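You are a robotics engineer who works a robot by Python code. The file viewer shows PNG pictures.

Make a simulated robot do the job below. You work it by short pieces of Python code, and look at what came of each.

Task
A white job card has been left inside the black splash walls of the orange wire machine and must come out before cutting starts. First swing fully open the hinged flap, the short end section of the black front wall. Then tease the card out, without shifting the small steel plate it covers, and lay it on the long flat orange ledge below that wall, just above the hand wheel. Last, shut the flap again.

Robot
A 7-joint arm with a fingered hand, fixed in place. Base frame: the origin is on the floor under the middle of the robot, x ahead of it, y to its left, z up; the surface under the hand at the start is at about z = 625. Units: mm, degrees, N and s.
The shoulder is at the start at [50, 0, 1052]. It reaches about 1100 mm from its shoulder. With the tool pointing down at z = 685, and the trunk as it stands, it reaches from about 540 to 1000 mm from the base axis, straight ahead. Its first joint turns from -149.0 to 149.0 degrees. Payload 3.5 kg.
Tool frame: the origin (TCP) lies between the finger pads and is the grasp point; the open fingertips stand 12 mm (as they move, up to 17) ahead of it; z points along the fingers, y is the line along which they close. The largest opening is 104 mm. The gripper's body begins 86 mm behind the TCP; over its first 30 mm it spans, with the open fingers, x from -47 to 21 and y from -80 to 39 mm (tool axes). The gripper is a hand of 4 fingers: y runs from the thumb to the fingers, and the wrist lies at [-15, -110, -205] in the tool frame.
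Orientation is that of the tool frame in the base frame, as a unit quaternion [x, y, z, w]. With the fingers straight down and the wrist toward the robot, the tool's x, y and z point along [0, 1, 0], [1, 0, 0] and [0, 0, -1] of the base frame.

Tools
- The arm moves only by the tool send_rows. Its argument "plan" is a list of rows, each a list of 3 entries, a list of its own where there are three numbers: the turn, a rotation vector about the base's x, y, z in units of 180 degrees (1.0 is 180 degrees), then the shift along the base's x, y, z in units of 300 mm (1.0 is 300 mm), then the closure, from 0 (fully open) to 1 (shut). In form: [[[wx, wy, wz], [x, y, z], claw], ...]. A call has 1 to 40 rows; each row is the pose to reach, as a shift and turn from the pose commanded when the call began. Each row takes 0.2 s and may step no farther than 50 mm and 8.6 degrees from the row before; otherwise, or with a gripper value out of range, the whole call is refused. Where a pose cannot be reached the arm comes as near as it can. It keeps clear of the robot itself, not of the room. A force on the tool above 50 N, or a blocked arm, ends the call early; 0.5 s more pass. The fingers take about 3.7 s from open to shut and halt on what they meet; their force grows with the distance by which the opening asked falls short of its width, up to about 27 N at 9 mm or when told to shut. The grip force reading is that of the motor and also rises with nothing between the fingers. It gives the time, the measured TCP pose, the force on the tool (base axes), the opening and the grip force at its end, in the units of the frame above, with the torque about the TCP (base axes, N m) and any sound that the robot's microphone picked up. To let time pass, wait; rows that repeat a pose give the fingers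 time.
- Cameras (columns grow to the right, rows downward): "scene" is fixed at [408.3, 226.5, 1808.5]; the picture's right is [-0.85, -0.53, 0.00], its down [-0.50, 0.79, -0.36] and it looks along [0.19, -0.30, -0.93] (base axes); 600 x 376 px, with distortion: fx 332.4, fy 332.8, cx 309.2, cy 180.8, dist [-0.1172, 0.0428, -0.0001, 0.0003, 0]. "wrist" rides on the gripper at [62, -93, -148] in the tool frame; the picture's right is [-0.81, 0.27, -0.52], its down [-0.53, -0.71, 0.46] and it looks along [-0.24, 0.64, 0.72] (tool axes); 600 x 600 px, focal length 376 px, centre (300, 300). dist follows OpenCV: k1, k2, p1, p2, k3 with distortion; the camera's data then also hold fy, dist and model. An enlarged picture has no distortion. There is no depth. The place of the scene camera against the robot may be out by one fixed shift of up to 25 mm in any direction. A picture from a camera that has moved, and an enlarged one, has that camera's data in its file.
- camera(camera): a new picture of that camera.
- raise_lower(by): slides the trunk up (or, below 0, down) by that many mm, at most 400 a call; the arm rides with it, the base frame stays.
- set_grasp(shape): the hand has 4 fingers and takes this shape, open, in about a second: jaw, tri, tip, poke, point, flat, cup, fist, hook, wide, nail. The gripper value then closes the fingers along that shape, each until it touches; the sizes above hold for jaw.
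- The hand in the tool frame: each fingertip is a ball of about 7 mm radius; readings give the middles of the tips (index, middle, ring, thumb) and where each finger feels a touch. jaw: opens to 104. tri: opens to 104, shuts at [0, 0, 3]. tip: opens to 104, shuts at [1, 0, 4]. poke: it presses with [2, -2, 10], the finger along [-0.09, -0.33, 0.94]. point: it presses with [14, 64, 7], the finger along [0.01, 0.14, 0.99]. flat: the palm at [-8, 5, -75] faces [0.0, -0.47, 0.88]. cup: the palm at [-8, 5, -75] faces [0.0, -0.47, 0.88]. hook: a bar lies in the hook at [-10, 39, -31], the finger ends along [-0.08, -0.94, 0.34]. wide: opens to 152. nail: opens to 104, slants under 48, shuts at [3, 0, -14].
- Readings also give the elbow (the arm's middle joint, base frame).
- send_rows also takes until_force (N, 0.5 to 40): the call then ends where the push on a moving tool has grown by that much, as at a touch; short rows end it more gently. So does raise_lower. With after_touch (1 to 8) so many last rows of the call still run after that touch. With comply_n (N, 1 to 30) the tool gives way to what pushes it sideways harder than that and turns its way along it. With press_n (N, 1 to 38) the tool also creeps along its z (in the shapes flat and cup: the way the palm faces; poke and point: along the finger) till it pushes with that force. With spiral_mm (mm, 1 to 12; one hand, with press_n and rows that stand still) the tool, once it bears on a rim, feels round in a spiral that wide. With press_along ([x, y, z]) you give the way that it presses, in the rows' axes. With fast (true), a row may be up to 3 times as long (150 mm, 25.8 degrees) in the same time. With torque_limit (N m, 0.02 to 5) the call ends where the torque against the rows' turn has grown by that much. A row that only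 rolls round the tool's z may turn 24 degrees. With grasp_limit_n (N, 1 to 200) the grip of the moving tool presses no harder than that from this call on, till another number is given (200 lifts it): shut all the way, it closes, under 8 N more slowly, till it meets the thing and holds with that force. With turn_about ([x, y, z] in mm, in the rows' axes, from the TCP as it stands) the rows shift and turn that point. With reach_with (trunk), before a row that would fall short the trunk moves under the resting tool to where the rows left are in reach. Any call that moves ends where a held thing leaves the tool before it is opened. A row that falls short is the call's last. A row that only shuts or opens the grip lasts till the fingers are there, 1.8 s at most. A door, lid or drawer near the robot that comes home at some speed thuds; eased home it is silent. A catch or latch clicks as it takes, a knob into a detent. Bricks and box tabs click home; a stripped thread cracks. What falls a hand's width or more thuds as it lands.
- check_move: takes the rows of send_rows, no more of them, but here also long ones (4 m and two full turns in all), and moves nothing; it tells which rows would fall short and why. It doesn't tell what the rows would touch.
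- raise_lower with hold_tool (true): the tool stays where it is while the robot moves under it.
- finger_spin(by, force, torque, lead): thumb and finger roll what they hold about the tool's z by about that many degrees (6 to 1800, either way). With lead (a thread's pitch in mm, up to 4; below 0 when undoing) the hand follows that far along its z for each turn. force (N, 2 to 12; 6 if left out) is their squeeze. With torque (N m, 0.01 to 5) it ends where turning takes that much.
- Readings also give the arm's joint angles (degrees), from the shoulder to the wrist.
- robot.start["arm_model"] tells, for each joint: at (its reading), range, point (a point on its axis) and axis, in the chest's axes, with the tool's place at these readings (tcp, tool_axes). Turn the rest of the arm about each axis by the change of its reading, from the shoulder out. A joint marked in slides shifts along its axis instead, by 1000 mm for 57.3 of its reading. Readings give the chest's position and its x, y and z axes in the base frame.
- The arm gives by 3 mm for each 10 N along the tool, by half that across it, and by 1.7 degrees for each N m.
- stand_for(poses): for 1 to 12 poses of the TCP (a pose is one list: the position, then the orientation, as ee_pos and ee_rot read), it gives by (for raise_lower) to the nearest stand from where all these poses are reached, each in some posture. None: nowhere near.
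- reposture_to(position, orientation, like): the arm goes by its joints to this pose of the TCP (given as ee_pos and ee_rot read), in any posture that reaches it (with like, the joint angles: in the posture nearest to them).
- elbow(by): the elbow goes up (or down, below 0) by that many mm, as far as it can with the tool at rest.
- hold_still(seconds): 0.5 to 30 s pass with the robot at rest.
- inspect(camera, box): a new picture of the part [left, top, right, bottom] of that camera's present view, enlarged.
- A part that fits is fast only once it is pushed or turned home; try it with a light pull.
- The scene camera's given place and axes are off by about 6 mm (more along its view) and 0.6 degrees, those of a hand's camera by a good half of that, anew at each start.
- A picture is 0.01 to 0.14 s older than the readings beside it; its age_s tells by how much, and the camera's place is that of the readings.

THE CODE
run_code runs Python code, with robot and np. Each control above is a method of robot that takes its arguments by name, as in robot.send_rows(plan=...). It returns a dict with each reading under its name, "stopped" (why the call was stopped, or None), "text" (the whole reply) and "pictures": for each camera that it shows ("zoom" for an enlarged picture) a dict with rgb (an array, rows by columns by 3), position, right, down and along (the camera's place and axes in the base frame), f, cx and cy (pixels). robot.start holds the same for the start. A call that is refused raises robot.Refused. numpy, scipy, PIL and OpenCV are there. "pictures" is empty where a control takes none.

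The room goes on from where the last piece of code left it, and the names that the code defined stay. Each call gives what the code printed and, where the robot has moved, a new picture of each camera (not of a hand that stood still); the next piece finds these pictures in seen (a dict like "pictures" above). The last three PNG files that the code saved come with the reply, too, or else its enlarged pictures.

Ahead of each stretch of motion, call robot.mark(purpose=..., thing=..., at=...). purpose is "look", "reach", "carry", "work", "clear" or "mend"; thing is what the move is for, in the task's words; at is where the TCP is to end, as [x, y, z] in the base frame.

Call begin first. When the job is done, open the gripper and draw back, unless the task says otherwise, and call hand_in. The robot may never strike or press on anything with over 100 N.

Request:
begin()

```text
The code runs in /workdir/runs/start0.
t: 0.0
ee_pos: [476.7, -246.1, 1180.2]
ee_rot: [0.707, 0.707, -0.001, -0.001]
wrist_force: [0.4, -0.8, 0.6]
moment: [0.0, -0.02, -0.01]
grip_width: 103.5
finger_force: 0.1
shape: jaw
fingertips: [[6.1, 58.2, 2.9], [-11.3, 59.0, 4.1], [-28.0, 58.6, 0.2], [0.1, -59.2, 2.4]]
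joint angles: [39.3, 129.1, 3.7, 3.7, 22.6, -98.2, -29.8]
elbow: [307.9, -209.3, 1322.1]
trunk travel left (down, up): [-537.0, 173.0]
chest position: [-1.4, 0.2, 1049.8]
chest axes: [[1.0, -0.0002, 0.0006], [0.0002, 1.0, 0.0], [-0.0006, 0.0, 1.0]]
at 0 s; pictures: scene, wrist
```

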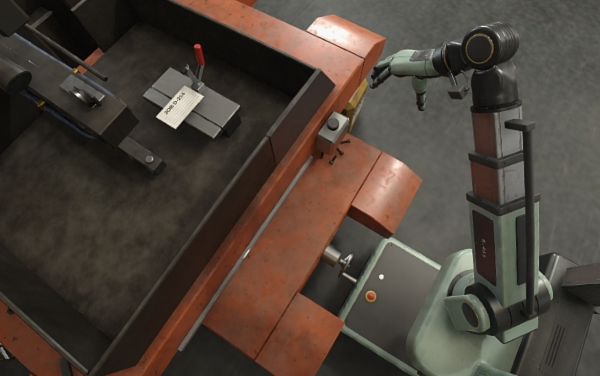

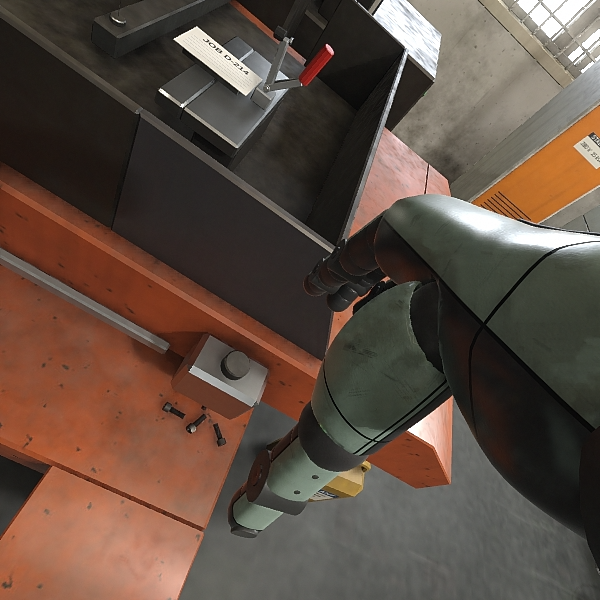

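```python
import json
print(robot.start.keys())
for k,v in robot.start.items():
    if k not in('pictures',): print(k, v)
for k,p in robot.start['pictures'].items():
    print(k,{a:b for a,b in p.items() if a!='rgb'})
r1=robot.inspect(camera='scene',box=[130,30,260,160])
r2=robot.inspect(camera='scene',box=[240,50,370,180])
r3=robot.inspect(camera='wrist',box=[140,0,350,180])
```

```text
dict_keys(['stopped', 'text', 't', 'ee_pos', 'ee_rot', 'wrist_force', 'moment', 'grip_width', 'finger_force', 'shape', 'fingertips', 'joint angles', 'elbow', 'trunk travel left (down, up)', 'chest position', 'chest axes', 'pictures', 'arm_model'])
stopped None
text t: 0.0
ee_pos: [476.7, -246.1, 1180.2]
ee_rot: [0.707, 0.707, -0.001, -0.001]
wrist_force: [0.4, -0.8, 0.6]
moment: [0.0, -0.02, -0.01]
grip_width: 103.5
finger_force: 0.1
shape: jaw
fingertips: [[6.1, 58.2, 2.9], [-11.3, 59.0, 4.1], [-28.0, 58.6, 0.2], [0.1, -59.2, 2.4]]
joint angles: [39.3, 129.1, 3.7, 3.7, 22.6, -98.2, -29.8]
elbow: [307.9, -209.3, 1322.1]
trunk travel left (down, up): [-537.0, 173.0]
chest position: [-1.4, 0.2, 1049.8]
chest axes: [[1.0, -0.0002, 0.0006], [0.0002, 1.0, 0.0], [-0.0006, 0.0, 1.0]]
t 0.0
ee_pos [476.7, -246.1, 1180.2]
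ee_rot [0.707, 0.707, -0.001, -0.001]
wrist_force [0.4, -0.8, 0.6]
moment [0.0, -0.02, -0.01]
grip_width 103.5
finger_force 0.1
shape jaw
fingertips [[6.1, 58.2, 2.9], [-11.3, 59.0, 4.1], [-28.0, 58.6, 0.2], [0.1, -59.2, 2.4]]
joint angles [39.3, 129.1, 3.7, 3.7, 22.6, -98.2, -29.8]
elbow [307.9, -209.3, 1322.1]
trunk travel left (down, up) [-537.0, 173.0]
chest position [-1.4, 0.2, 1049.8]
chest axes [[1.0, -0.0002, 0.0006], [0.0002, 1.0, 0.0], [-0.0006, 0.0, 1.0]]
arm_model {'at': [39.31, 129.1, 3.7, 3.7, 22.64, -98.18, -29.77], 'range': [[-147.0, 147.0], [38.0, 138.0], [0.0, 14.0], [0.0, 14.0], [-164.0, 164.0], [-115.0, 115.0], [-172.0, 172.0]], 'point': [[50.6, 0.0, -129.4], [50.7, 0.0, 0.6], [257.7, -169.4, 217.8], [308.5, -211.0, 271.1], [308.5, -211.0, 271.1], [368.6, -260.2, 334.2], [407.7, -260.2, 282.2]], 'axis': [[-0.0006, 0.0, -1.0], [-0.6335, -0.7738, 0.0004], [0.6008, -0.4916, 0.6303], [0.6008, -0.4916, 0.6303], [0.6008, -0.4916, 0.6303], [-0.397, -0.8679, -0.2984], [0.6013, -0.0003, -0.7991]], 'slides': [False, False, True, True, False, False, False], 'tcp': [478.9, -245.2, 128.8], 'tool_axes': [[0.0003, 1.0, -0.0001], [1.0, -0.0003, -0.0007], [-0.0007, -0.0001, -1.0]]}
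scene {'position': array([ 408.3,  226.5, 1808.5]), 'right': array([-0.8466, -0.5322,  0.    ]), 'down': array([-0.4965,  0.7899, -0.36  ]), 'along': array([ 0.1916, -0.3048, -0.933 ]), 'f': 332.4, 'cx': 309.2, 'cy': 180.8, 'fy': 332.8, 'dist': array([-1.172e-01,  4.280e-02, -1.000e-04,  3.000e-04,  0.000e+00]), 'model': 'radial', 'age_s': 0.12}
wrist {'position': array([ 384.5, -183. , 1328.2]), 'right': array([ 0.2752, -0.8105,  0.5171]), 'down': array([-0.7127, -0.533 , -0.456 ]), 'along': array([ 0.6452, -0.243 , -0.7243]), 'f': 375.8, 'cx': 300.0, 'cy': 300.0, 'age_s': 0.105}
at 0 s; pictures: 002_zoom.png, 003_zoom.png, 004_zoom.png
```

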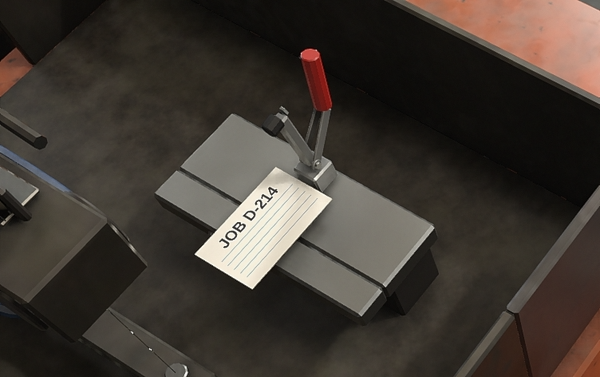

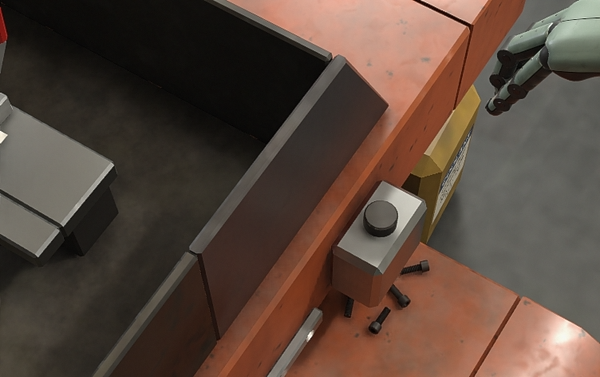

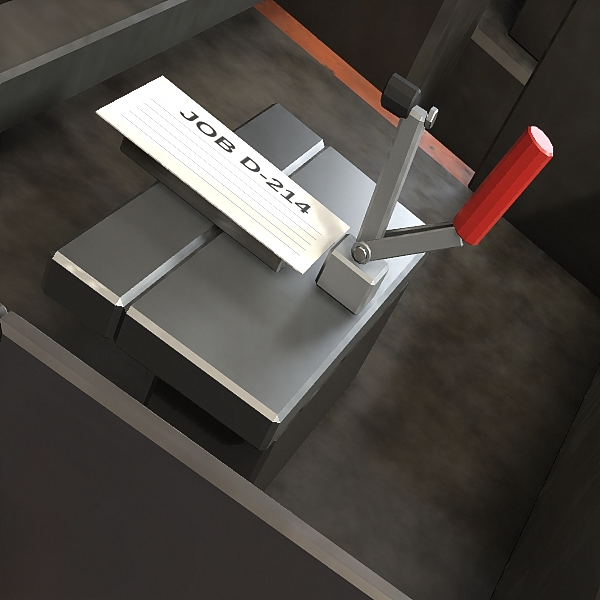

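```python
import cv2
from PIL import Image, ImageDraw
from scipy.spatial.transform import Rotation as Rot
np.set_printoptions(precision=1,suppress=True)
def ray(p,u,v):
    if 'dist' in p and p.get('dist') is not None:
        K=np.array([[p['f'],0,p['cx']],[0,p.get('fy',p['f']),p['cy']],[0,0,1]])
        x,y=cv2.undistortPointsIter(np.array([[[u,v]]],float),K,np.array(p['dist'],float),None,None,(3,100,1e-9))[0,0]
    else:
        x=(u-p['cx'])/p['f'];y=(v-p['cy'])/p.get('fy',p['f'])
    d=np.array(p['along'])+x*np.array(p['right'])+y*np.array(p['down'])
    return np.array(p['position'],float),d/np.linalg.norm(d)
def proj(p,X):
    X=np.array(X,float)-p['position']
    x=X@p['right']/(X@p['along']);y=X@p['down']/(X@p['along'])
    if 'dist' in p and p.get('dist') is not None:
        k1,k2,p1,p2,k3=p['dist'];r=x*x+y*y;s=1+k1*r+k2*r*r+k3*r**3
        x,y=x*s+2*p1*x*y+p2*(r+2*x*x),y*s+p1*(r+2*y*y)+2*p2*x*y
    return np.array([p['cx']+p['f']*x,p['cy']+p.get('fy',p['f'])*y]).T
def tri(*obs):
    A=np.zeros((3,3));b=np.zeros(3);rs=[]
    for p,u,v in obs:
        o,d=ray(p,u,v);M=np.eye(3)-np.outer(d,d);A+=M;b+=M@o;rs.append((o,M))
    X=np.linalg.solve(A,b)
    return X,[round(float(np.linalg.norm(M@(X-o))),1) for o,M in rs]
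def onz(p,u,v,z):
    o,d=ray(p,u,v);return o+d*(z-o[2])/d[2]
def onx(p,u,v,x):
    o,d=ray(p,u,v);return o+d*(x-o[0])/d[0]
S0=robot.start['pictures']['scene'];W0=robot.start['pictures']['wrist']
z1=r1['pictures']['zoom'];z2=r2['pictures']['zoom'];z3=r3['pictures']['zoom']
for z in (z1,z2,z3): print({a:b for a,b in z.items() if a!='rgb'})
print('card')
for a,b in [((276,167),(350,228)),((332,199),(301,274)),((252,289),(96,111)),((195,254),(162,76))]:
    print(tri((z1,*a),(z3,*b)))
print('red top',tri((z1,310,53),(z3,542,139)))
print('table', tri((z1,434,226),(z3,277,419)),tri((z1,362,315),(z3,56,254)),tri((z1,155,192),(z3,277,103)))
r4=robot.inspect(camera='wrist',box=[90,80,370,380]);z4=r4['pictures']['zoom']
r5=robot.inspect(camera='wrist',box=[80,80,200,240]);z5=r5['pictures']['zoom']
r6=robot.inspect(camera='wrist',box=[270,210,390,380]);z6=r6['pictures']['zoom']
```

```text
{'position': array([ 408.3,  226.5, 1808.5]), 'right': array([-0.8, -0.5,  0. ]), 'down': array([-0.5,  0.8, -0.4]), 'along': array([ 0.2, -0.3, -0.9]), 'f': 906.7, 'cx': 625.1, 'cy': 433.3, 'age_s': 0.12}
{'position': array([ 408.3,  226.5, 1808.5]), 'right': array([-0.8, -0.5,  0. ]), 'down': array([-0.5,  0.8, -0.4]), 'along': array([ 0.2, -0.3, -0.9]), 'f': 942.7, 'cx': 312.3, 'cy': 378.8, 'age_s': 0.12}
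{'position': array([ 384.5, -183. , 1328.2]), 'right': array([ 0.3, -0.8,  0.5]), 'down': array([-0.7, -0.5, -0.5]), 'along': array([ 0.6, -0.2, -0.7]), 'f': 1073.7, 'cx': 457.1, 'cy': 857.1, 'age_s': 0.105}
card
(array([1047.1,  -90.6, 1006.5]), [4.9, 4.9])
(array([ 970.2,  -90.1, 1006.9]), [5.4, 5.4])
(array([ 970.3,   36.6, 1007.2]), [4.7, 4.7])
(array([1046.7,   36.5, 1006.8]), [5.0, 5.0])
red top (array([1009.2, -160.6, 1125.9]), [6.1, 6.1])
table (array([ 867.7, -126.6,  993.3]), [4.9, 4.9]) (array([865.9,  -3.1, 994.4]), [4.2, 4.2]) (array([1146.7,   -2. ,  992.2]), [5.4, 5.4])
at 0 s; pictures: 005_zoom.png, 006_zoom.png, 007_zoom.png
```

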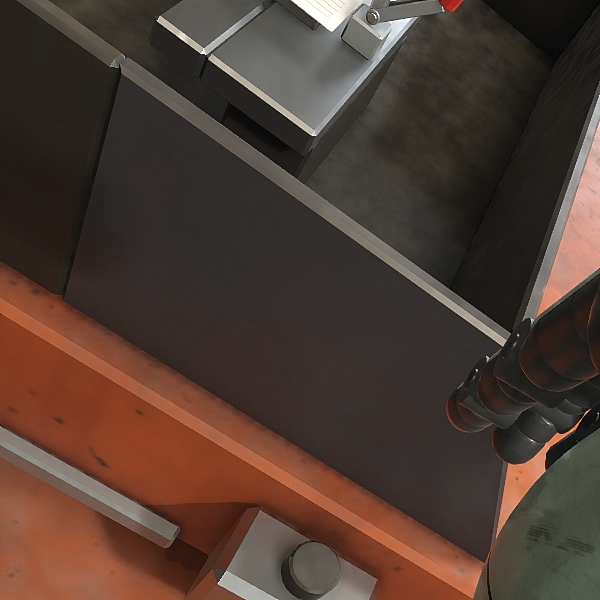

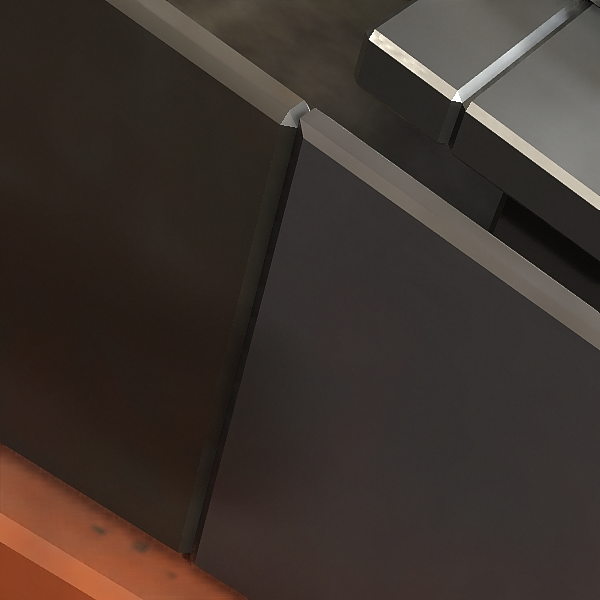

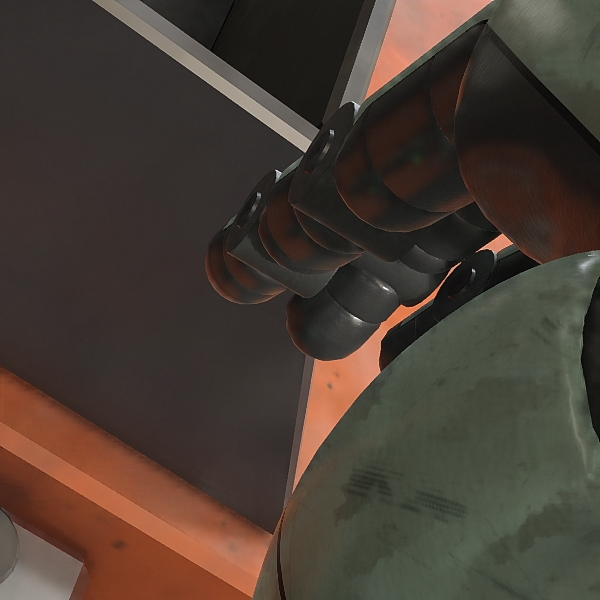

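```python
def zoom(cam,box,name=None,gain=None):
    z=robot.inspect(camera=cam,box=box)['pictures']['zoom']
    if name:
        im=z['rgb'].astype(float)/255
        if gain: im=im**gain
        im=Image.fromarray((im*255).clip(0,255).astype(np.uint8))
        im.save(name)
    return z
z7=zoom('scene',[290,55,354,105],'a.png',0.6)
z8=zoom('scene',[240,122,310,172],'b.png',0.6)
z9=zoom('scene',[355,45,455,120],'c.png',0.7)
```

```text
at 0 s; pictures: a.png, b.png, c.png
```

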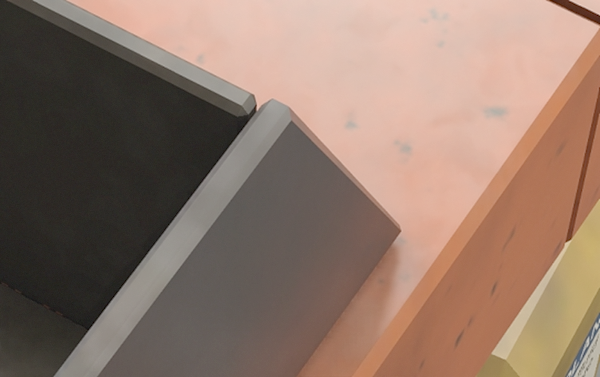

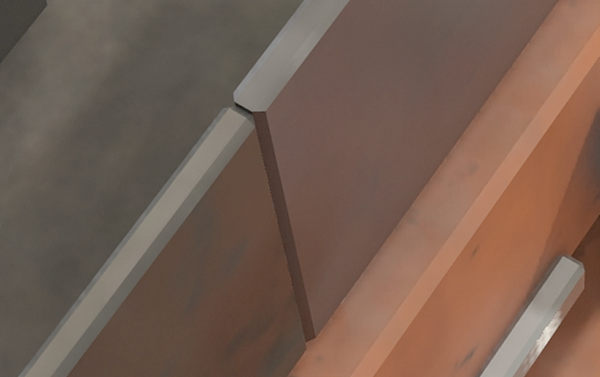

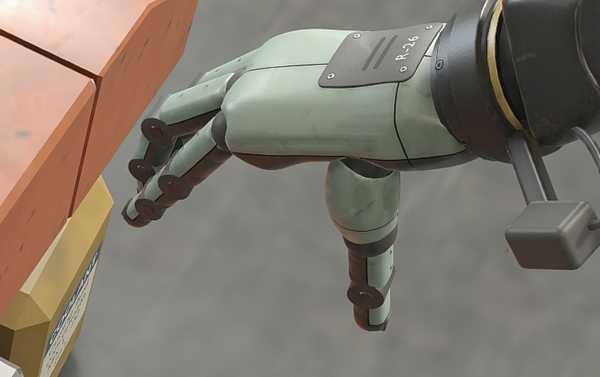

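```python
from scipy.optimize import least_squares
st=robot.start
def TR(r): return np.array(r['ee_pos'],float),Rot.from_quat(r['ee_rot'])
P,R=TR(st)
tips=P+R.apply(np.array(st['fingertips']))
print(tips); print(proj(z9,tips)); print(proj(z9,W0['position']))
print(proj(W0,tips)); print(proj(z6,tips))
pairs=[(z1,(276,167),z3,(350,228)),(z1,(332,199),z3,(301,274)),(z1,(252,289),z3,(96,111)),(z1,(195,254),z3,(162,76)),
(z1,(310,53),z3,(542,139)),(z1,(434,226),z3,(277,419)),
(z8,(235,93),z5,(313,108)),(z8,(314,338),z5,(197,561)),
(z2,(380,215),z4,(316,568)),
(z2,(382,181),W0,(267,370)) ]
for a,p,b,q in pairs: print(tri((a,*p),(b,*q)))
z10=zoom('wrist',[140,310,290,460],'a.png',0.8)
z11=zoom('scene',[300,105,370,170],'b.png',0.8)
```

```text
[[ 534.9 -240.  1177.1]
 [ 535.7 -257.4 1175.9]
 [ 535.3 -274.1 1179.8]
 [ 417.5 -246.  1178. ]]
[[126.6 241.5]
 [141.7 217. ]
 [160.1 188.3]
 [354.  342.7]]
[490.1 282.2]
[[316.2 286.5]
 [338.5 302.2]
 [364.  314.5]
 [254.7 503.1]]
[[ 251.1  269.9]
 [ 330.1  325.4]
 [ 419.8  368.7]
 [  34.1 1034.3]]
(array([1047.1,  -90.6, 1006.5]), [4.9, 4.9])
(array([ 970.2,  -90.1, 1006.9]), [5.4, 5.4])
(array([ 970.3,   36.6, 1007.2]), [4.7, 4.7])
(array([1046.7,   36.5, 1006.8]), [5.0, 5.0])
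(array([1009.2, -160.6, 1125.9]), [6.1, 6.1])
(array([ 867.7, -126.6,  993.3]), [4.9, 4.9])
(array([ 710.3,  -55.5, 1077. ]), [7.0, 7.0])
(array([700.7, -57. , 891.1]), [3.4, 3.4])
(array([ 640.5, -291.6,  861.9]), [5.0, 5.0])
(array([ 666.2, -341.2,  844.4]), [6.0, 6.0])
at 0 s; pictures: a.png, b.png
```

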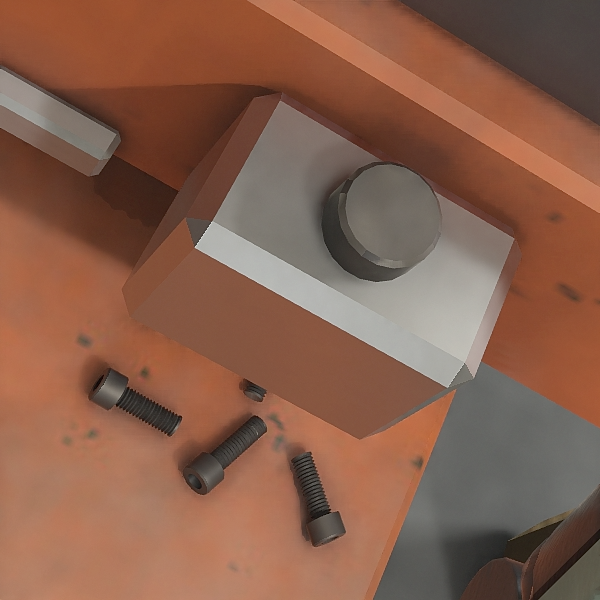

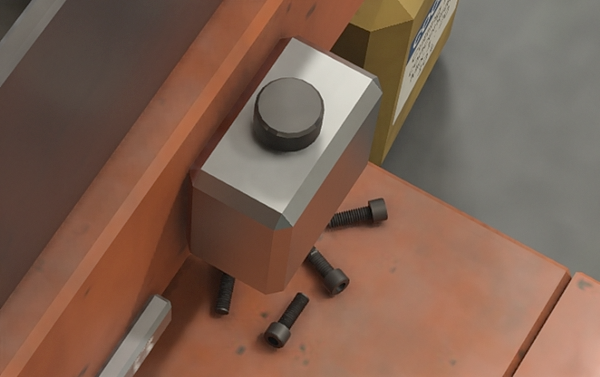

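```python
pairs=[(z1,(276,167),z3,(350,228)),(z1,(332,199),z3,(301,274)),(z1,(252,289),z3,(96,111)),(z1,(195,254),z3,(162,76)),
(z1,(310,53),z3,(542,139)),
(z11,(289,106),z10,(393,211)),(z11,(293,38),z10,(515,237)),(z11,(371,80),z10,(465,362)),(z11,(282,213),z10,(211,221)),(z11,(201,169),z10,(282,94)),
(z11,(377,210),z10,(326,528)),(z11,(335,282),z10,(203,474)),(z11,(277,336),z10,(108,388))]
def adj(p,x):
    q=dict(p);Rr=Rot.from_rotvec(np.radians(x[3:6]))
    q['position']=np.array(p['position'])+x[:3]
    for k in('right','down','along'): q[k]=Rr.apply(p[k])
    return q
def res(x):
    out=[]
    for a,p,b,q in pairs:
        o1,d1=ray(adj(a,x),*p);o2,d2=ray(b,*q);n=np.cross(d1,d2);n/=np.linalg.norm(n)
        out.append((o1-o2)@n/0.7)
    zz=adj(z9,x)
    out+=list((proj(zz,tips[0])-[136,212])/4)+list((proj(zz,tips[3])-[371,316])/4)
    out+=list(x[:3]/14)+list(x[3:]/0.5)
    return out
s=least_squares(res,np.zeros(6));xs=s.x;print(xs,np.round(s.fun,1))
for a,p,b,q in pairs: print(tri((adj(a,xs),*p),(b,*q)))
A=lambda p:adj(p,xs)
print('flap left top back',tri((A(z8),235,93),(z5,313,108)))
print('flap left top front',tri((A(z8),266,111),(z5,302,139)))
print('flap left bottom',tri((A(z8),314,338),(z5,197,561)))
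print('flap right bottom',tri((A(z7),400,232),(z6,275,536)))
for z in (1060,1070,1080):
    print(z,onz(A(z7),292,121,z),onz(A(z7),272,100,z),onz(A(z7),286,107,z),onz(z6,305,152,z),onz(z5,302,139,z))
```

```text
[  2.3   9.5 -17.7  -0.3  -0.   -0.3] [-0.9  0.3 -0.3  0.3  0.8  0.4 -0.8  0.2  1.7 -1.7  0.2  0.6 -0.8  0.3
  0.4 -0.5 -0.3  0.2  0.7 -1.3 -0.6 -0.  -0.6]
(array([1040. ,  -87.7, 1005.9]), [0.3, 0.3])
(array([ 965. ,  -87. , 1005.4]), [0.1, 0.1])
(array([ 965.2,   38.7, 1006. ]), [0.1, 0.1])
(array([1039.7,   38.2, 1006.3]), [0.1, 0.1])
(array([1001.9, -156.5, 1124.1]), [0.3, 0.3])
(array([ 641.3, -289.2,  855.7]), [0.1, 0.1])
(array([ 667.3, -340.6,  837.5]), [0.3, 0.3])
(array([ 615.1, -341.9,  833.7]), [0.1, 0.1])
(array([ 613.7, -237.1,  837.3]), [0.6, 0.6])
(array([ 667. , -236.1,  841. ]), [0.6, 0.6])
(array([ 602.4, -371.3,  640.7]), [0.1, 0.1])
(array([ 599.9, -310. ,  638.4]), [0.2, 0.2])
(array([ 612.8, -254.4,  640.9]), [0.3, 0.3])
flap left top back (array([ 710.6,  -51.2, 1071.9]), [2.1, 2.1])
flap left top front (array([ 700.8,  -53.5, 1068.2]), [0.8, 0.8])
flap left bottom (array([701.8, -53.6, 884.1]), [0.3, 0.3])
flap right bottom (array([ 700.4, -403.6,  883.1]), [0.2, 0.2])
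1060 [ 703.4 -301.2 1060. ] [ 714.8 -305.5 1060. ] [ 708.7 -305.5 1060. ] [ 709.9 -287.9 1060. ] [ 709.8  -49.1 1060. ]
1070 [ 699.4 -293.8 1070. ] [ 710.7 -298.1 1070. ] [ 704.6 -298.1 1070. ] [ 697.8 -284.  1070. ] [ 697.7  -54.1 1070. ]
1080 [ 695.4 -286.5 1080. ] [ 706.5 -290.7 1080. ] [ 700.5 -290.7 1080. ] [ 685.6 -280.1 1080. ] [ 685.5  -59.1 1080. ]
at 0 s; pictures: none, as the robot has not moved
```

```python
z12=zoom('scene',[180,130,440,376],'a.png',0.8)
z13=zoom('scene',[0,20,200,190],'b.png',0.6)
z14=zoom('wrist',[165,15,275,115],'c.png',0.7)
```

```text
at 0 s; pictures: a.png, b.png, c.png
```

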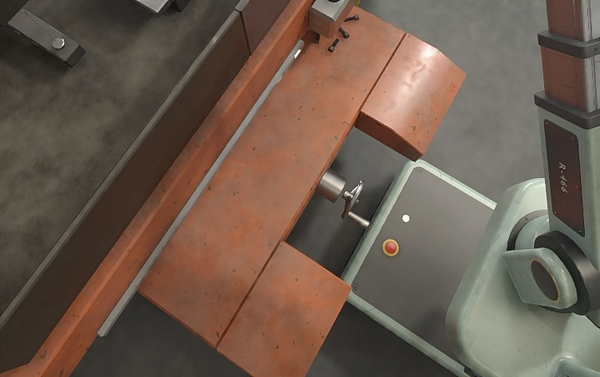

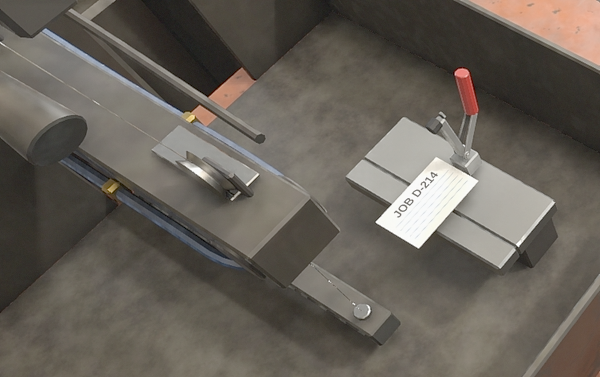

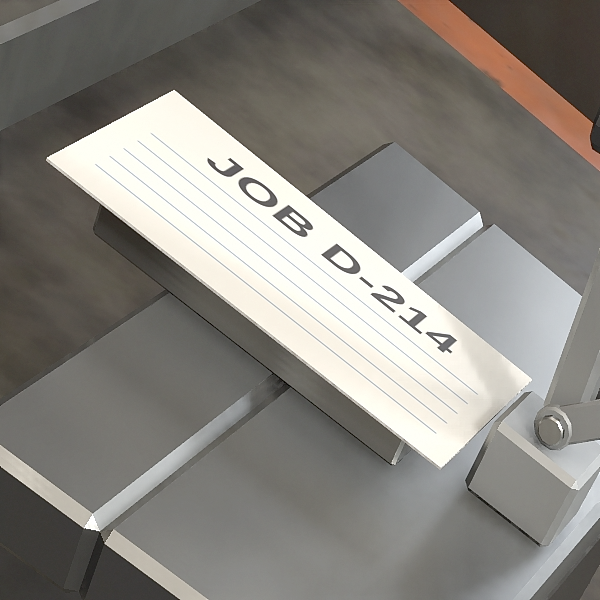

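```python
print('table',tri((A(z1),434,226),(z3,277,419)),tri((A(z1),233,114),(z3,327,146)),tri((A(z1),155,193),(z3,277,103)),tri((A(z1),180,168),(z3,324,141)))
for zt in (985,990,993):
    print(zt,'plate bottom',onz(z14,393,463,zt),onz(z14,95,231,zt),onz(z14,168,292,zt))
print('card',[onz(z14,*p,1006) for p in [(47,157),(174,90),(531,379),(441,466)]])
print('ledge',[onz(A(z12),*p,632) for p in [(138,291),(217,347),(283,240),(358,113),(405,33),(355,7)]])
for z in (480,520,560): print('wheel',z,onz(A(z12),331,186,z),onz(A(z12),352,200,z))
print('rail',tri((A(z11),163,303),(z10,110,153)))
print('lower guide',tri((A(z13),362,311),(W0,118,16)))
print('lower arm',tri((A(z13),393,315),(W0,118,38)))
for z in (1150,1200,1250,1300): print('upper head',z,[onz(A(z13),*p,z) for p in [(311,198),(252,257),(340,231),(259,137)]])
print('rim',onz(A(z7),352,376,883),onz(z10,250,0,883))
```

```text
table (array([ 864.9, -123.2,  990.5]), [0.3, 0.3]) (array([1057.1,  -72.5, 1049.6]), [26.5, 26.5]) (array([1137.3,    0. ,  992.2]), [0.1, 0.1]) (array([1133.8,  -36.6,  994.6]), [0.6, 0.6])
985 plate bottom [987.9 -70.8 985. ] [987.4  29.1 985. ] [985.7   4.4 985. ]
990 plate bottom [979.1 -72.4 990. ] [978.6  26.  990. ] [977.    1.7 990. ]
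993 plate bottom [973.8 -73.4 993. ] [973.4  24.1 993. ] [971.7   0.1 993. ]
card [array([ 965.5,   38.8, 1006. ]), array([1040.8,   38.5, 1006. ]), array([1040.8,  -87.3, 1006. ]), array([ 965.9,  -87.1, 1006. ])]
ledge [array([678.5, 462.5, 632. ]), array([469.9, 459.7, 632. ]), array([466.7, 206.9, 632. ]), array([ 469.4, -144. ,  632. ]), array([ 471.8, -403. ,  632. ]), array([ 623. , -401.2,  632. ])]
wheel 480 [438.9  20.8 480. ] [373.5  23.  480. ]
wheel 520 [438.   27.4 520. ] [374.6  29.5 520. ]
wheel 560 [437.2  34.  560. ] [375.8  36.  560. ]
rail (array([ 668. , -198.9,  728.9]), [0.1, 0.1])
lower guide (array([1000.5,  141.5,  958.1]), [0.7, 0.7])
lower arm (array([970.7, 121.4, 944.9]), [1.7, 1.7])
upper head 1150 [array([1006.7,   88.9, 1150. ]), array([1007.7,  177.8, 1150. ]), array([ 949.9,  103.7, 1150. ]), array([1116.5,   58.9, 1150. ])]
upper head 1200 [array([ 960.2,  100.4, 1200. ]), array([ 961.1,  182.3, 1200. ]), array([ 907.9,  114. , 1200. ]), array([1061.4,   72.7, 1200. ])]
upper head 1250 [array([ 913.7,  111.8, 1250. ]), array([ 914.5,  186.8, 1250. ]), array([ 865.8,  124.3, 1250. ]), array([1006.3,   86.5, 1250. ])]
upper head 1300 [array([ 867.2,  123.3, 1300. ]), array([ 867.9,  191.4, 1300. ]), array([ 823.7,  134.6, 1300. ]), array([ 951.3,  100.4, 1300. ])]
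rim [ 679.8 -325.9  883. ] [ 668.2 -207.   883. ]
at 0 s; pictures: none, as the robot has not moved
```

```python
am=st['arm_model']
at=np.array(am['at']);pts=np.array(am['point']);axs=np.array(am['axis']);axs/=np.linalg.norm(axs,axis=1)[:,None]
lo=np.array(am['range'])[:,0];hi=np.array(am['range'])[:,1]
def fk(q,cz=1049.8):
    Rm=np.eye(3);t=np.array([-1.4,0.2,cz]);J=[]
    for i in range(7):
        J.append(Rm@pts[i]+t)
        d=np.radians(q[i]-at[i])
        if am['slides'][i]: t=t+Rm@axs[i]*d*1000
        else:
            Ri=Rot.from_rotvec(axs[i]*d).as_matrix();t=t+Rm@(pts[i]-Ri@pts[i]);Rm=Rm@Ri
    return Rm@np.array(am['tcp'])+t,Rot.from_matrix(Rm@np.array(am['tool_axes']).T),np.array(J)
def ik(p,R,q0,cz=1049.8):
    def f(q):
        a,b,_=fk(q,cz);return np.r_[a-p,np.degrees((b*R.inv()).as_rotvec())*5,(q[2]-q[3])*10]
    s=least_squares(f,q0);return s.x
R0=Rot.from_matrix(np.array([[0,1,0],[1,0,0],[0,0,-1.]]).T)
Rz=lambda a:Rot.from_euler('z',a,degrees=True)
Rx=lambda a:Rot.from_euler('x',a,degrees=True)
Ry=lambda a:Rot.from_euler('y',a,degrees=True)
H=np.array([706,-53,1045.])
for cz in (1050,1200):
  for tilt in (0,-20,20):
    q=at.copy();print('cz',cz,'tilt',tilt)
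    for a in (0,45,90,105,120,135):
        p=H+Rz(-a).apply([0,-182,0]);Rr=Rz(-a)*Rx(tilt)*R0
        q=ik(p,Rr,q,cz);print(a,q,'OK' if np.all((q>=lo)&(q<=hi)) else 'xx')
for cz in (1050,1200):
    print('card',ik(np.array([1003,-15,1010]),R0,at,cz),ik(np.array([1003,-15,1100]),R0,at,cz))
print('spindle',tri((A(z1),273,125),(z3,400,95)))
```

```text
cz 1050 tilt 0
0 [ 24.6 108.4   6.7   6.7  15.1 -74.5 -24.2] OK
45 [ 14.6 113.8   2.7   2.7 -17.9 -81.2  28. ] OK
90 [  -7.1  113.4    3.     3.   -40.3 -112.6   80.8] OK
105 [ -11.9  111.6    4.1    4.1  -39.9 -123.1   97.9] xx
120 [ -14.6  109.7    5.6    5.6  -35.1 -131.8  115.9] xx
135 [ -15.4  107.9    7.1    7.1  -26.4 -138.   135.4] xx
cz 1050 tilt -20
0 [ 18.2 108.5   5.9   5.9  -4.5 -67.4 -24.7] OK
45 [  7.5 111.3   3.7   3.7 -35.7 -89.   24.2] OK
90 [  -6.2  109.9    4.8    4.8  -43.9 -124.8   68.3] xx
105 [  -8.7  108.7    5.8    5.8  -38.6 -134.9   85.5] xx
120 [  -9.9  107.5    6.9    6.9  -28.  -142.5  106.1] xx
135 [ -10.   106.4    8.1    8.1  -12.7 -146.6  130.2] xx
cz 1050 tilt 20
0 [ 30.3 106.1   7.4   7.4  33.2 -80.8 -21.5] OK
45 [ 22.7 113.3   1.7   1.7   1.5 -72.   29.1] OK
90 [ -8.3 114.8   1.    1.  -40.  -98.5  93.1] OK
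105 [ -16.   112.3    2.3    2.3  -44.6 -110.7  110.6] OK
120 [ -20.1  109.6    4.1    4.1  -44.3 -121.4  126.9] xx
135 [ -21.3  107.3    6.1    6.1  -40.  -130.1  142.9] xx
cz 1200 tilt 0
0 [ 24.6  94.8   5.8   5.8  16.6 -61.3 -28.2] OK
45 [ 14.6  96.3   1.6   1.6 -19.7 -64.6  33.9] OK
90 [ -7.1  96.2   1.9   1.9 -37.2 -99.2  92. ] OK
105 [ -11.9   95.6    3.1    3.1  -34.9 -110.4  108.7] OK
120 [ -14.6   95.1    4.6    4.6  -29.5 -119.4  125.5] xx
135 [ -15.4   94.6    6.3    6.3  -21.5 -125.9  142.6] xx
cz 1200 tilt -20
0 [ 18.2  94.3   5.1   5.1  -5.2 -53.1 -23.3] OK
45 [  7.5  94.9   2.7   2.7 -37.  -75.8  33.9] OK
90 [  -6.2   94.6    3.9    3.9  -38.3 -113.2   79.8] OK
105 [  -8.7   94.3    4.9    4.9  -31.8 -123.1   96.2] xx
120 [  -9.9   94.     6.1    6.1  -22.  -130.3  114.4] xx
135 [ -10.    93.7    7.4    7.4   -9.7 -134.2  134. ] xx
cz 1200 tilt 20
0 [ 30.3  92.9   6.7   6.7  35.1 -69.9 -29.1] OK
45 [ 22.7  94.4   0.7   0.7   1.8 -53.   28.5] OK
90 [ -8.3  94.7  -0.1  -0.1 -39.8 -83.  105.9] xx
105 [-16.   94.2   1.3   1.3 -41.5 -97.4 123.4] OK
120 [ -20.    93.6    3.2    3.2  -39.2 -109.4  138.6] OK
135 [ -21.3   93.2    5.4    5.4  -34.2 -118.8  153.2] xx
card [  2.1 101.1  13.2  13.2   1.4 -64.1  -2.2] [  2.1 106.8  13.8  13.8   1.3 -69.8  -2.1]
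card [  2.1  91.   12.7  12.7   1.5 -54.   -2.5] [  2.1  97.1  12.9  12.9   1.4 -60.1  -2.3]
spindle (array([1001.2,  -86.2, 1095.9]), [0.0, 0.0])
at 0 s; pictures: none, as the robot has not moved
```

```python
cmd={'p':np.array(st['ee_pos'],float),'R':Rot.from_quat(st['ee_rot']),'c':0.0}
LOG=[]
def show(r):
    print(r['text']);LOG.append(r)
def rows_of(poses):
    return [[list(map(float,(R*cmd['R'].inv()).as_rotvec()/np.pi)),list(map(float,(np.array(p)-cmd['p'])/300)),float(c)] for p,R,c in poses]
def send(poses,**kw):
    r=robot.send_rows(plan=rows_of(poses),**kw)
    if r['stopped'] or any(k in kw for k in('comply_n','press_n')):
        cmd['p'],cmd['R']=TR(r)
    else: cmd['p'],cmd['R']=np.array(poses[-1][0],float),poses[-1][1]
    cmd['c']=poses[-1][2]
    show(r);return r
def bez(P,t):
    P=[np.array(p,float) for p in P]
    while len(P)>1: P=[a*(1-t)+b*t for a,b in zip(P[:-1],P[1:])]
    return P[0]
ease=lambda t:0.5-0.5*np.cos(np.pi*np.clip(t,0,1))
def curve(ctrl,R1,c1,n,rspan=(0,1),cspan=(0,1)):
    P=[cmd['p']]+list(ctrl);ts=np.linspace(0,1,400);X=np.array([bez(P,t) for t in ts])
    L=np.r_[0,np.cumsum(np.linalg.norm(np.diff(X,axis=0),axis=1))]+ts*1e-6
    rv=(R1*cmd['R'].inv()).as_rotvec();out=[]
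    for i in range(1,n+1):
        t=i/n;s=ease(t)*L[-1]
        p=np.array([np.interp(s,L,X[:,k]) for k in range(3)])
        a=ease((t-rspan[0])/(rspan[1]-rspan[0]));b=np.clip((t-cspan[0])/(cspan[1]-cspan[0]),0,1)
        out.append((p,Rot.from_rotvec(rv*a)*cmd['R'],cmd['c']+(c1-cmd['c'])*b))
    return out
robot.mark(purpose='reach',thing='hinged flap',at=[706,-235,1047])
r=robot.set_grasp(shape='tri');show(r)
r=robot.raise_lower(by=165,hold_tool=True);show(r)
RF=Rx(10)*R0
ps=curve([[640,-246,1180],[706,-246,1115]],RF,0.28,10)
print(robot.check_move(plan=rows_of(ps))['text'])
```

```text
t: 0.9
ee_pos: [477.6, -243.7, 1179.7]
ee_rot: [0.707, 0.707, 0.0, 0.0]
wrist_force: [-0.5, -0.8, -1.0]
moment: [0.02, -0.01, -0.01]
grip_width: 102.4
finger_force: 0.1
shape: tri
fingertips: [[9.5, 58.4, 3.6], [-8.8, 59.4, 3.8], [-24.3, -6.3, -49.0], [0.1, -59.2, 2.4]]
joint angles: [39.2, 129.1, 3.7, 3.7, 22.6, -98.1, -29.7]
elbow: [307.1, -211.8, 1322.1]
trunk travel left (down, up): [-537.0, 173.0]
chest position: [-1.3, 0.1, 1049.8]
chest axes: [[1.0, 0.0, 0.0006], [0.0, 1.0, 0.0], [-0.0006, 0.0, 1.0]]
t: 4.1
ee_pos: [477.4, -244.0, 1179.2]
ee_rot: [0.707, 0.707, 0.0, 0.0]
wrist_force: [-0.2, 0.5, 0.2]
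moment: [0.04, -0.02, -0.04]
grip_width: 102.4
finger_force: 0.2
shape: tri
fingertips: [[9.5, 58.4, 3.6], [-8.8, 59.4, 3.8], [-24.8, -7.6, -55.0], [-0.1, -60.7, 1.9]]
joint angles: [39.3, 112.4, 1.3, 1.3, 22.6, -82.7, -36.1]
elbow: [293.7, -199.4, 1349.1]
trunk travel left (down, up): [-702.0, 8.0]
chest position: [0.5, 0.3, 1214.1]
chest axes: [[1.0, 0.0, 0.0006], [0.0, 1.0, -0.0001], [-0.0006, 0.0001, 1.0]]
every row is in reach
fingertips at the last pose, as now bent (base frame): [[765.0, -236.0, 1114.0], [766.0, -253.0, 1110.0], [699.0, -279.0, 1165.0], [647.0, -245.0, 1113.0]]
at 4 s; pictures: scene, wrist
```

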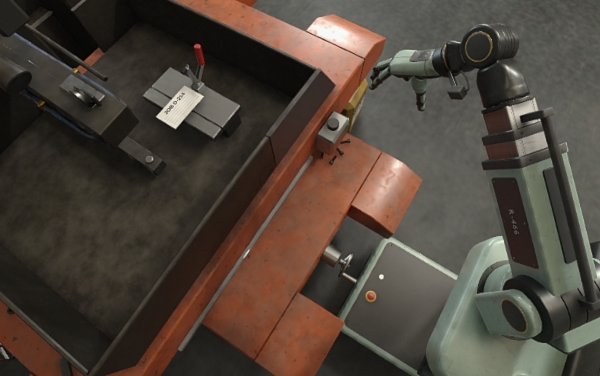

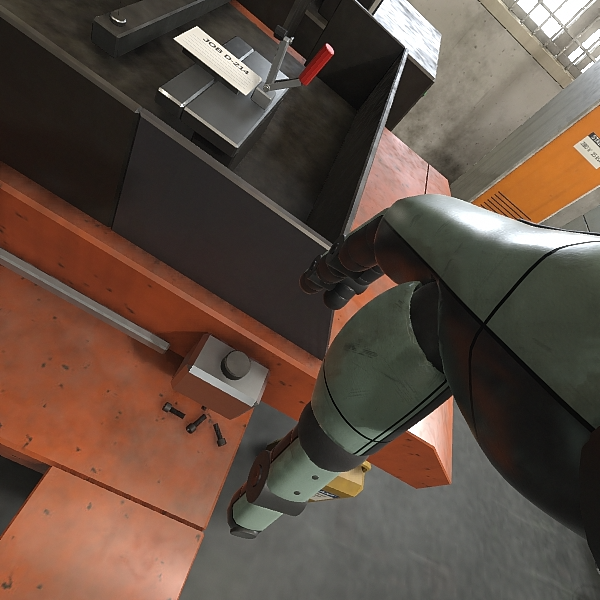

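```python
cmd['p'],cmd['R']=TR(r)
ps=curve([[640,-244,1180],[706,-242,1112]],RF,0.27,10)
r=send(ps)
```

```text
t: 6.6
ee_pos: [706.2, -244.2, 1110.7]
ee_rot: [0.703, 0.706, 0.06, -0.063]
wrist_force: [0.2, -0.2, 0.5]
moment: [0.01, 0.0, 0.02]
grip_width: 75.2
finger_force: 0.1
shape: tri
fingertips: [[8.3, 44.7, 3.8], [-8.2, 42.4, 4.3], [-24.9, -7.0, -55.4], [-0.3, -43.7, 3.1]]
joint angles: [28.4, 98.8, 6.5, 6.5, 25.6, -70.4, -27.7]
elbow: [509.8, -248.3, 1297.5]
joints allow a turn about the tool's z of: [130.0, -40.0]
trunk travel left (down, up): [-702.0, 8.0]
chest position: [0.9, 0.2, 1214.2]
chest axes: [[1.0, 0.0, 0.0003], [0.0, 1.0, 0.0], [-0.0003, 0.0, 1.0]]
at 7 s; pictures: scene, wrist
```

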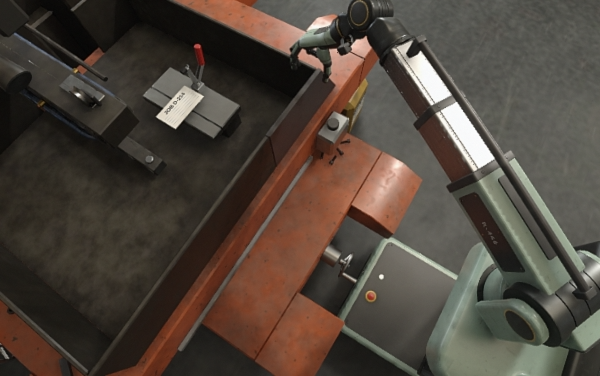

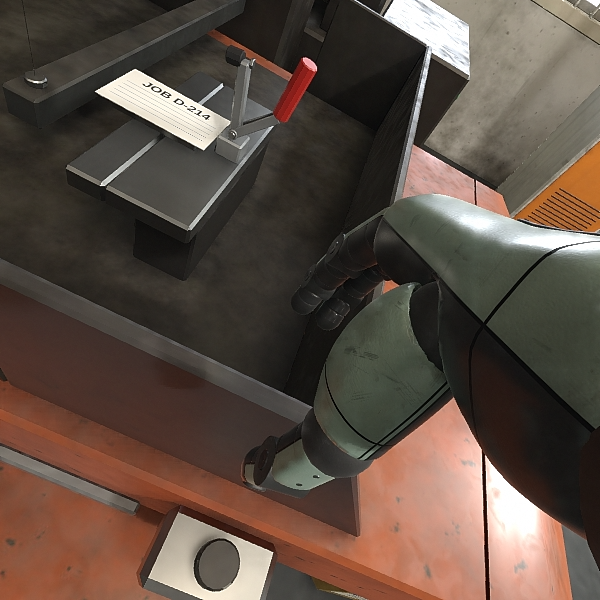

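```python
W1=seen['wrist']
z15=zoom('wrist',[85,35,245,195],'a.png',0.8)
z16=zoom('scene',[275,10,375,95],'b.png',0.7)
def overlay(p,P,name,g=0.7,lines=()):
    im=Image.fromarray((255*(p['rgb']/255.)**g).astype(np.uint8));d=ImageDraw.Draw(im)
    for X in P:
        u,v=proj(p,X);d.ellipse([u-2,v-2,u+2,v+2],outline='lime')
    for a,b in lines:
        d.line([tuple(proj(p,np.array(a)+(np.array(b)-np.array(a))*t)) for t in np.linspace(0,1,20)],fill='cyan')
    im.save(name)
overlay(W1,[[700.4,-403.6,883],[701.8,-53.6,884],[965.5,38.8,1006],[1040.8,38.5,1006],[1040.8,-87.3,1006],[965.9,-87.1,1006],[641.3,-289.2,855.7]],'c.png',lines=[([700.5,-100,1068],[700.5,-294,1068]),([710.5,-100,1072],[710.5,-294,1072])])
```

```text
at 7 s; pictures: a.png, b.png, c.png
```

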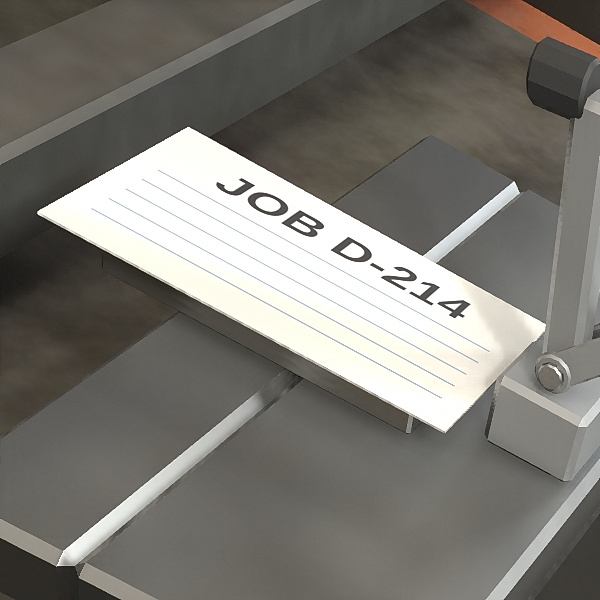

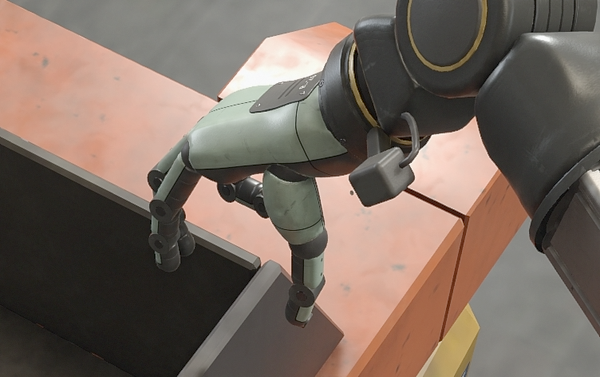

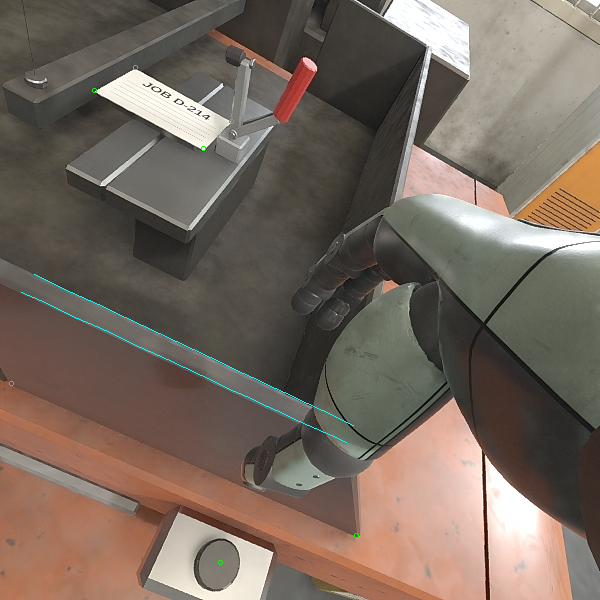

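```python
robot.mark(purpose='reach',thing='hinged flap',at=[707,-233,1054])
ps=curve([[707,-233,1054]],RF,0.6,6)
ps+=[(ps[-1][0],RF,1.0)]
r=send(ps,grasp_limit_n=12)
```

```text
t: 11.5
ee_pos: [707.5, -234.1, 1054.4]
ee_rot: [0.704, 0.705, 0.06, -0.062]
wrist_force: [0.5, 1.0, -0.6]
moment: [0.0, -0.03, 0.01]
grip_width: 11.0
finger_force: 12.2
shape: tri
fingertips: [[9.3, 15.1, 3.5], [-8.5, 15.1, 3.9], [-25.3, -5.7, -64.9], [1.2, -8.1, 2.6]]
touch: [[9.4, 9.6, 3.9], [-9.6, 10.4, 3.4], -, [-0.2, -3.2, 1.8]]
joint angles: [27.4, 93.7, 6.3, 6.3, 26.1, -65.4, -29.2]
elbow: [511.5, -239.6, 1249.4]
joints allow a turn about the tool's z of: [130.0, -50.0]
trunk travel left (down, up): [-702.0, 8.0]
chest position: [0.1, -0.4, 1214.2]
chest axes: [[1.0, 0.0, 0.0002], [0.0, 1.0, 0.0], [-0.0002, 0.0, 1.0]]
at 12 s; pictures: scene, wrist
```

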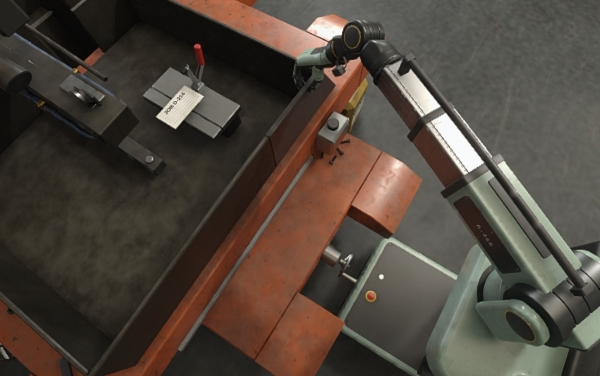

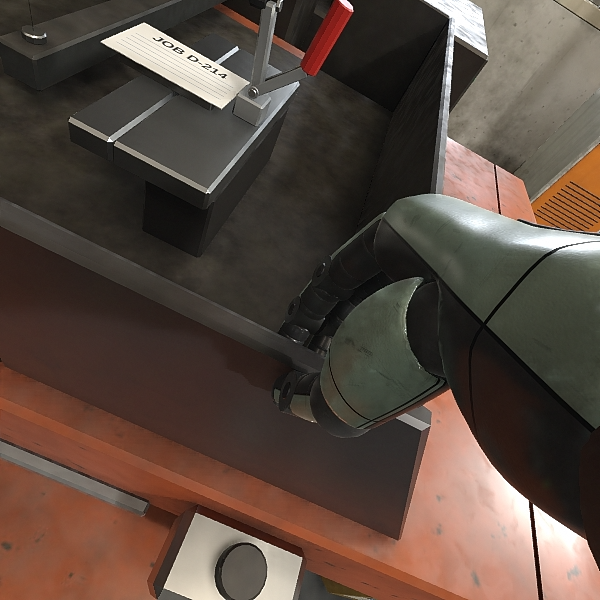

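```python
W2=seen['wrist']
z17=zoom('wrist',[95,0,275,150])
G0=cmd['p'].copy()
H=np.array([708,-53,G0[2]])
def arc(a,H=None,c=1.0):
    H=globals()['H'] if H is None else H
    return (H+Rz(-a).apply(G0-H),Rz(-a)*RF,c)
robot.mark(purpose='work',thing='hinged flap',at=list(map(float,arc(90)[0])))
r=send([arc(a) for a in np.arange(1.5,18.1,1.5)],until_force=9)
```

```text
t: 12.7
ee_pos: [705.4, -234.7, 1055.0]
ee_rot: [0.718, 0.691, 0.065, -0.058]
wrist_force: [3.5, 1.1, -1.3]
moment: [0.0, 0.0, 0.01]
grip_width: 11.2
finger_force: 11.9
shape: tri
fingertips: [[9.3, 15.1, 3.5], [-8.7, 16.0, 3.5], [-25.2, -3.5, -64.6], [0.0, -7.2, 2.6]]
touch: [[9.2, 11.8, 3.7], [-9.4, 10.8, 3.9], -, [-0.4, -2.4, 1.9]]
joint angles: [27.3, 93.8, 6.1, 6.1, 25.1, -64.1, -26.9]
elbow: [503.2, -233.7, 1250.8]
joints allow a turn about the tool's z of: [130.0, -90.0]
trunk travel left (down, up): [-700.0, 10.0]
chest position: [0.3, -0.3, 1214.2]
chest axes: [[1.0, -0.0001, -0.0001], [0.0001, 1.0, -0.0001], [0.0001, 0.0001, 1.0]]
stopped in row 4: the force on the tool changed by as much as was asked; the commanded pose now lies on the row's line, as far along as the tool got
at 13 s; pictures: scene, wrist, 026_zoom.png
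```

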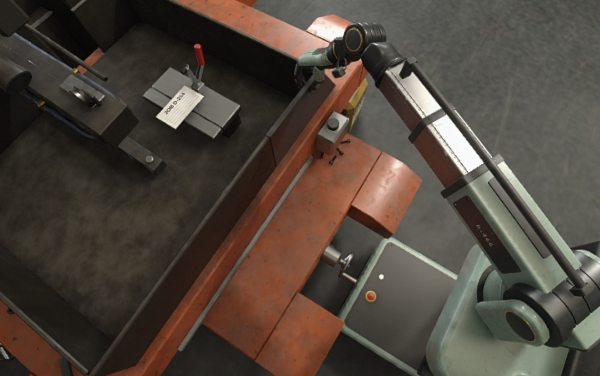

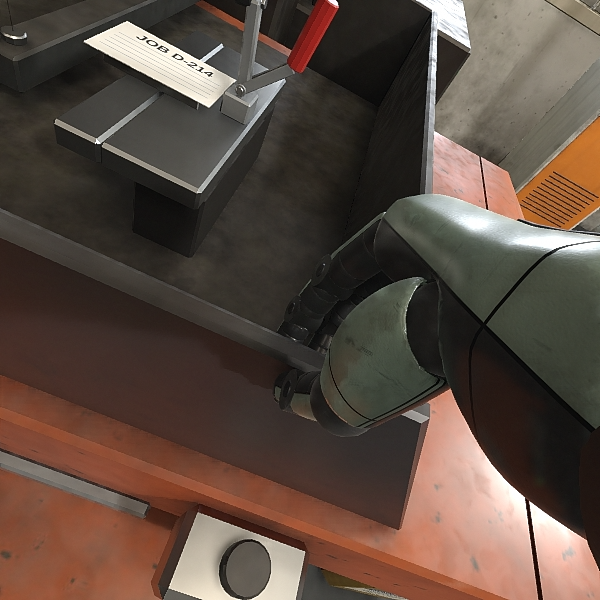

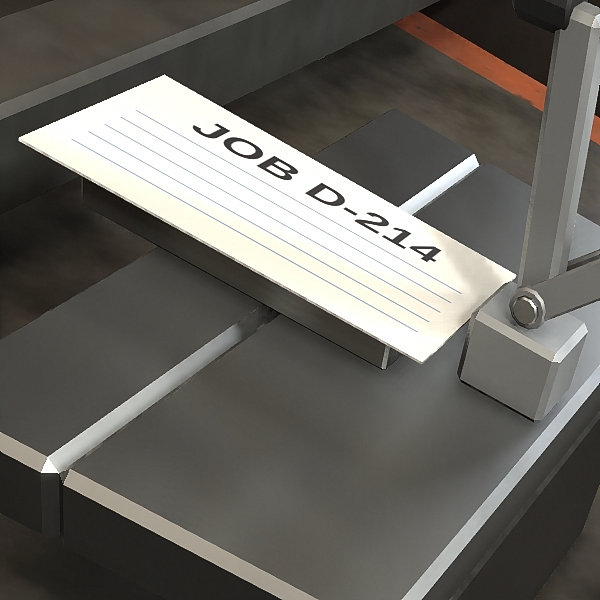

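```python
z7b=zoom('scene',[290,55,354,105])
z8b=zoom('scene',[240,122,310,172])
def side(ims,name,g=0.6,axis=1):
    Image.fromarray((255*(np.concatenate([i['rgb'] for i in ims],axis)/255.)**g).astype(np.uint8)).save(name)
side([z7,z7b],'a.png');side([z8,z8b],'b.png')
W3=seen['wrist']
print(onz(W1,357,535,883),onz(W2,398,540,883),onz(W3,399,529,883))
print(onz(W2,421,428,1068),onz(W3,420,425,1068))
```

```text
[ 700.8 -404.   883. ] [ 700.1 -404.   883. ] [ 700.8 -404.7  883. ]
[ 701.2 -294.3 1068. ] [ 697.2 -294.1 1068. ]
at 13 s; pictures: a.png, b.png
```

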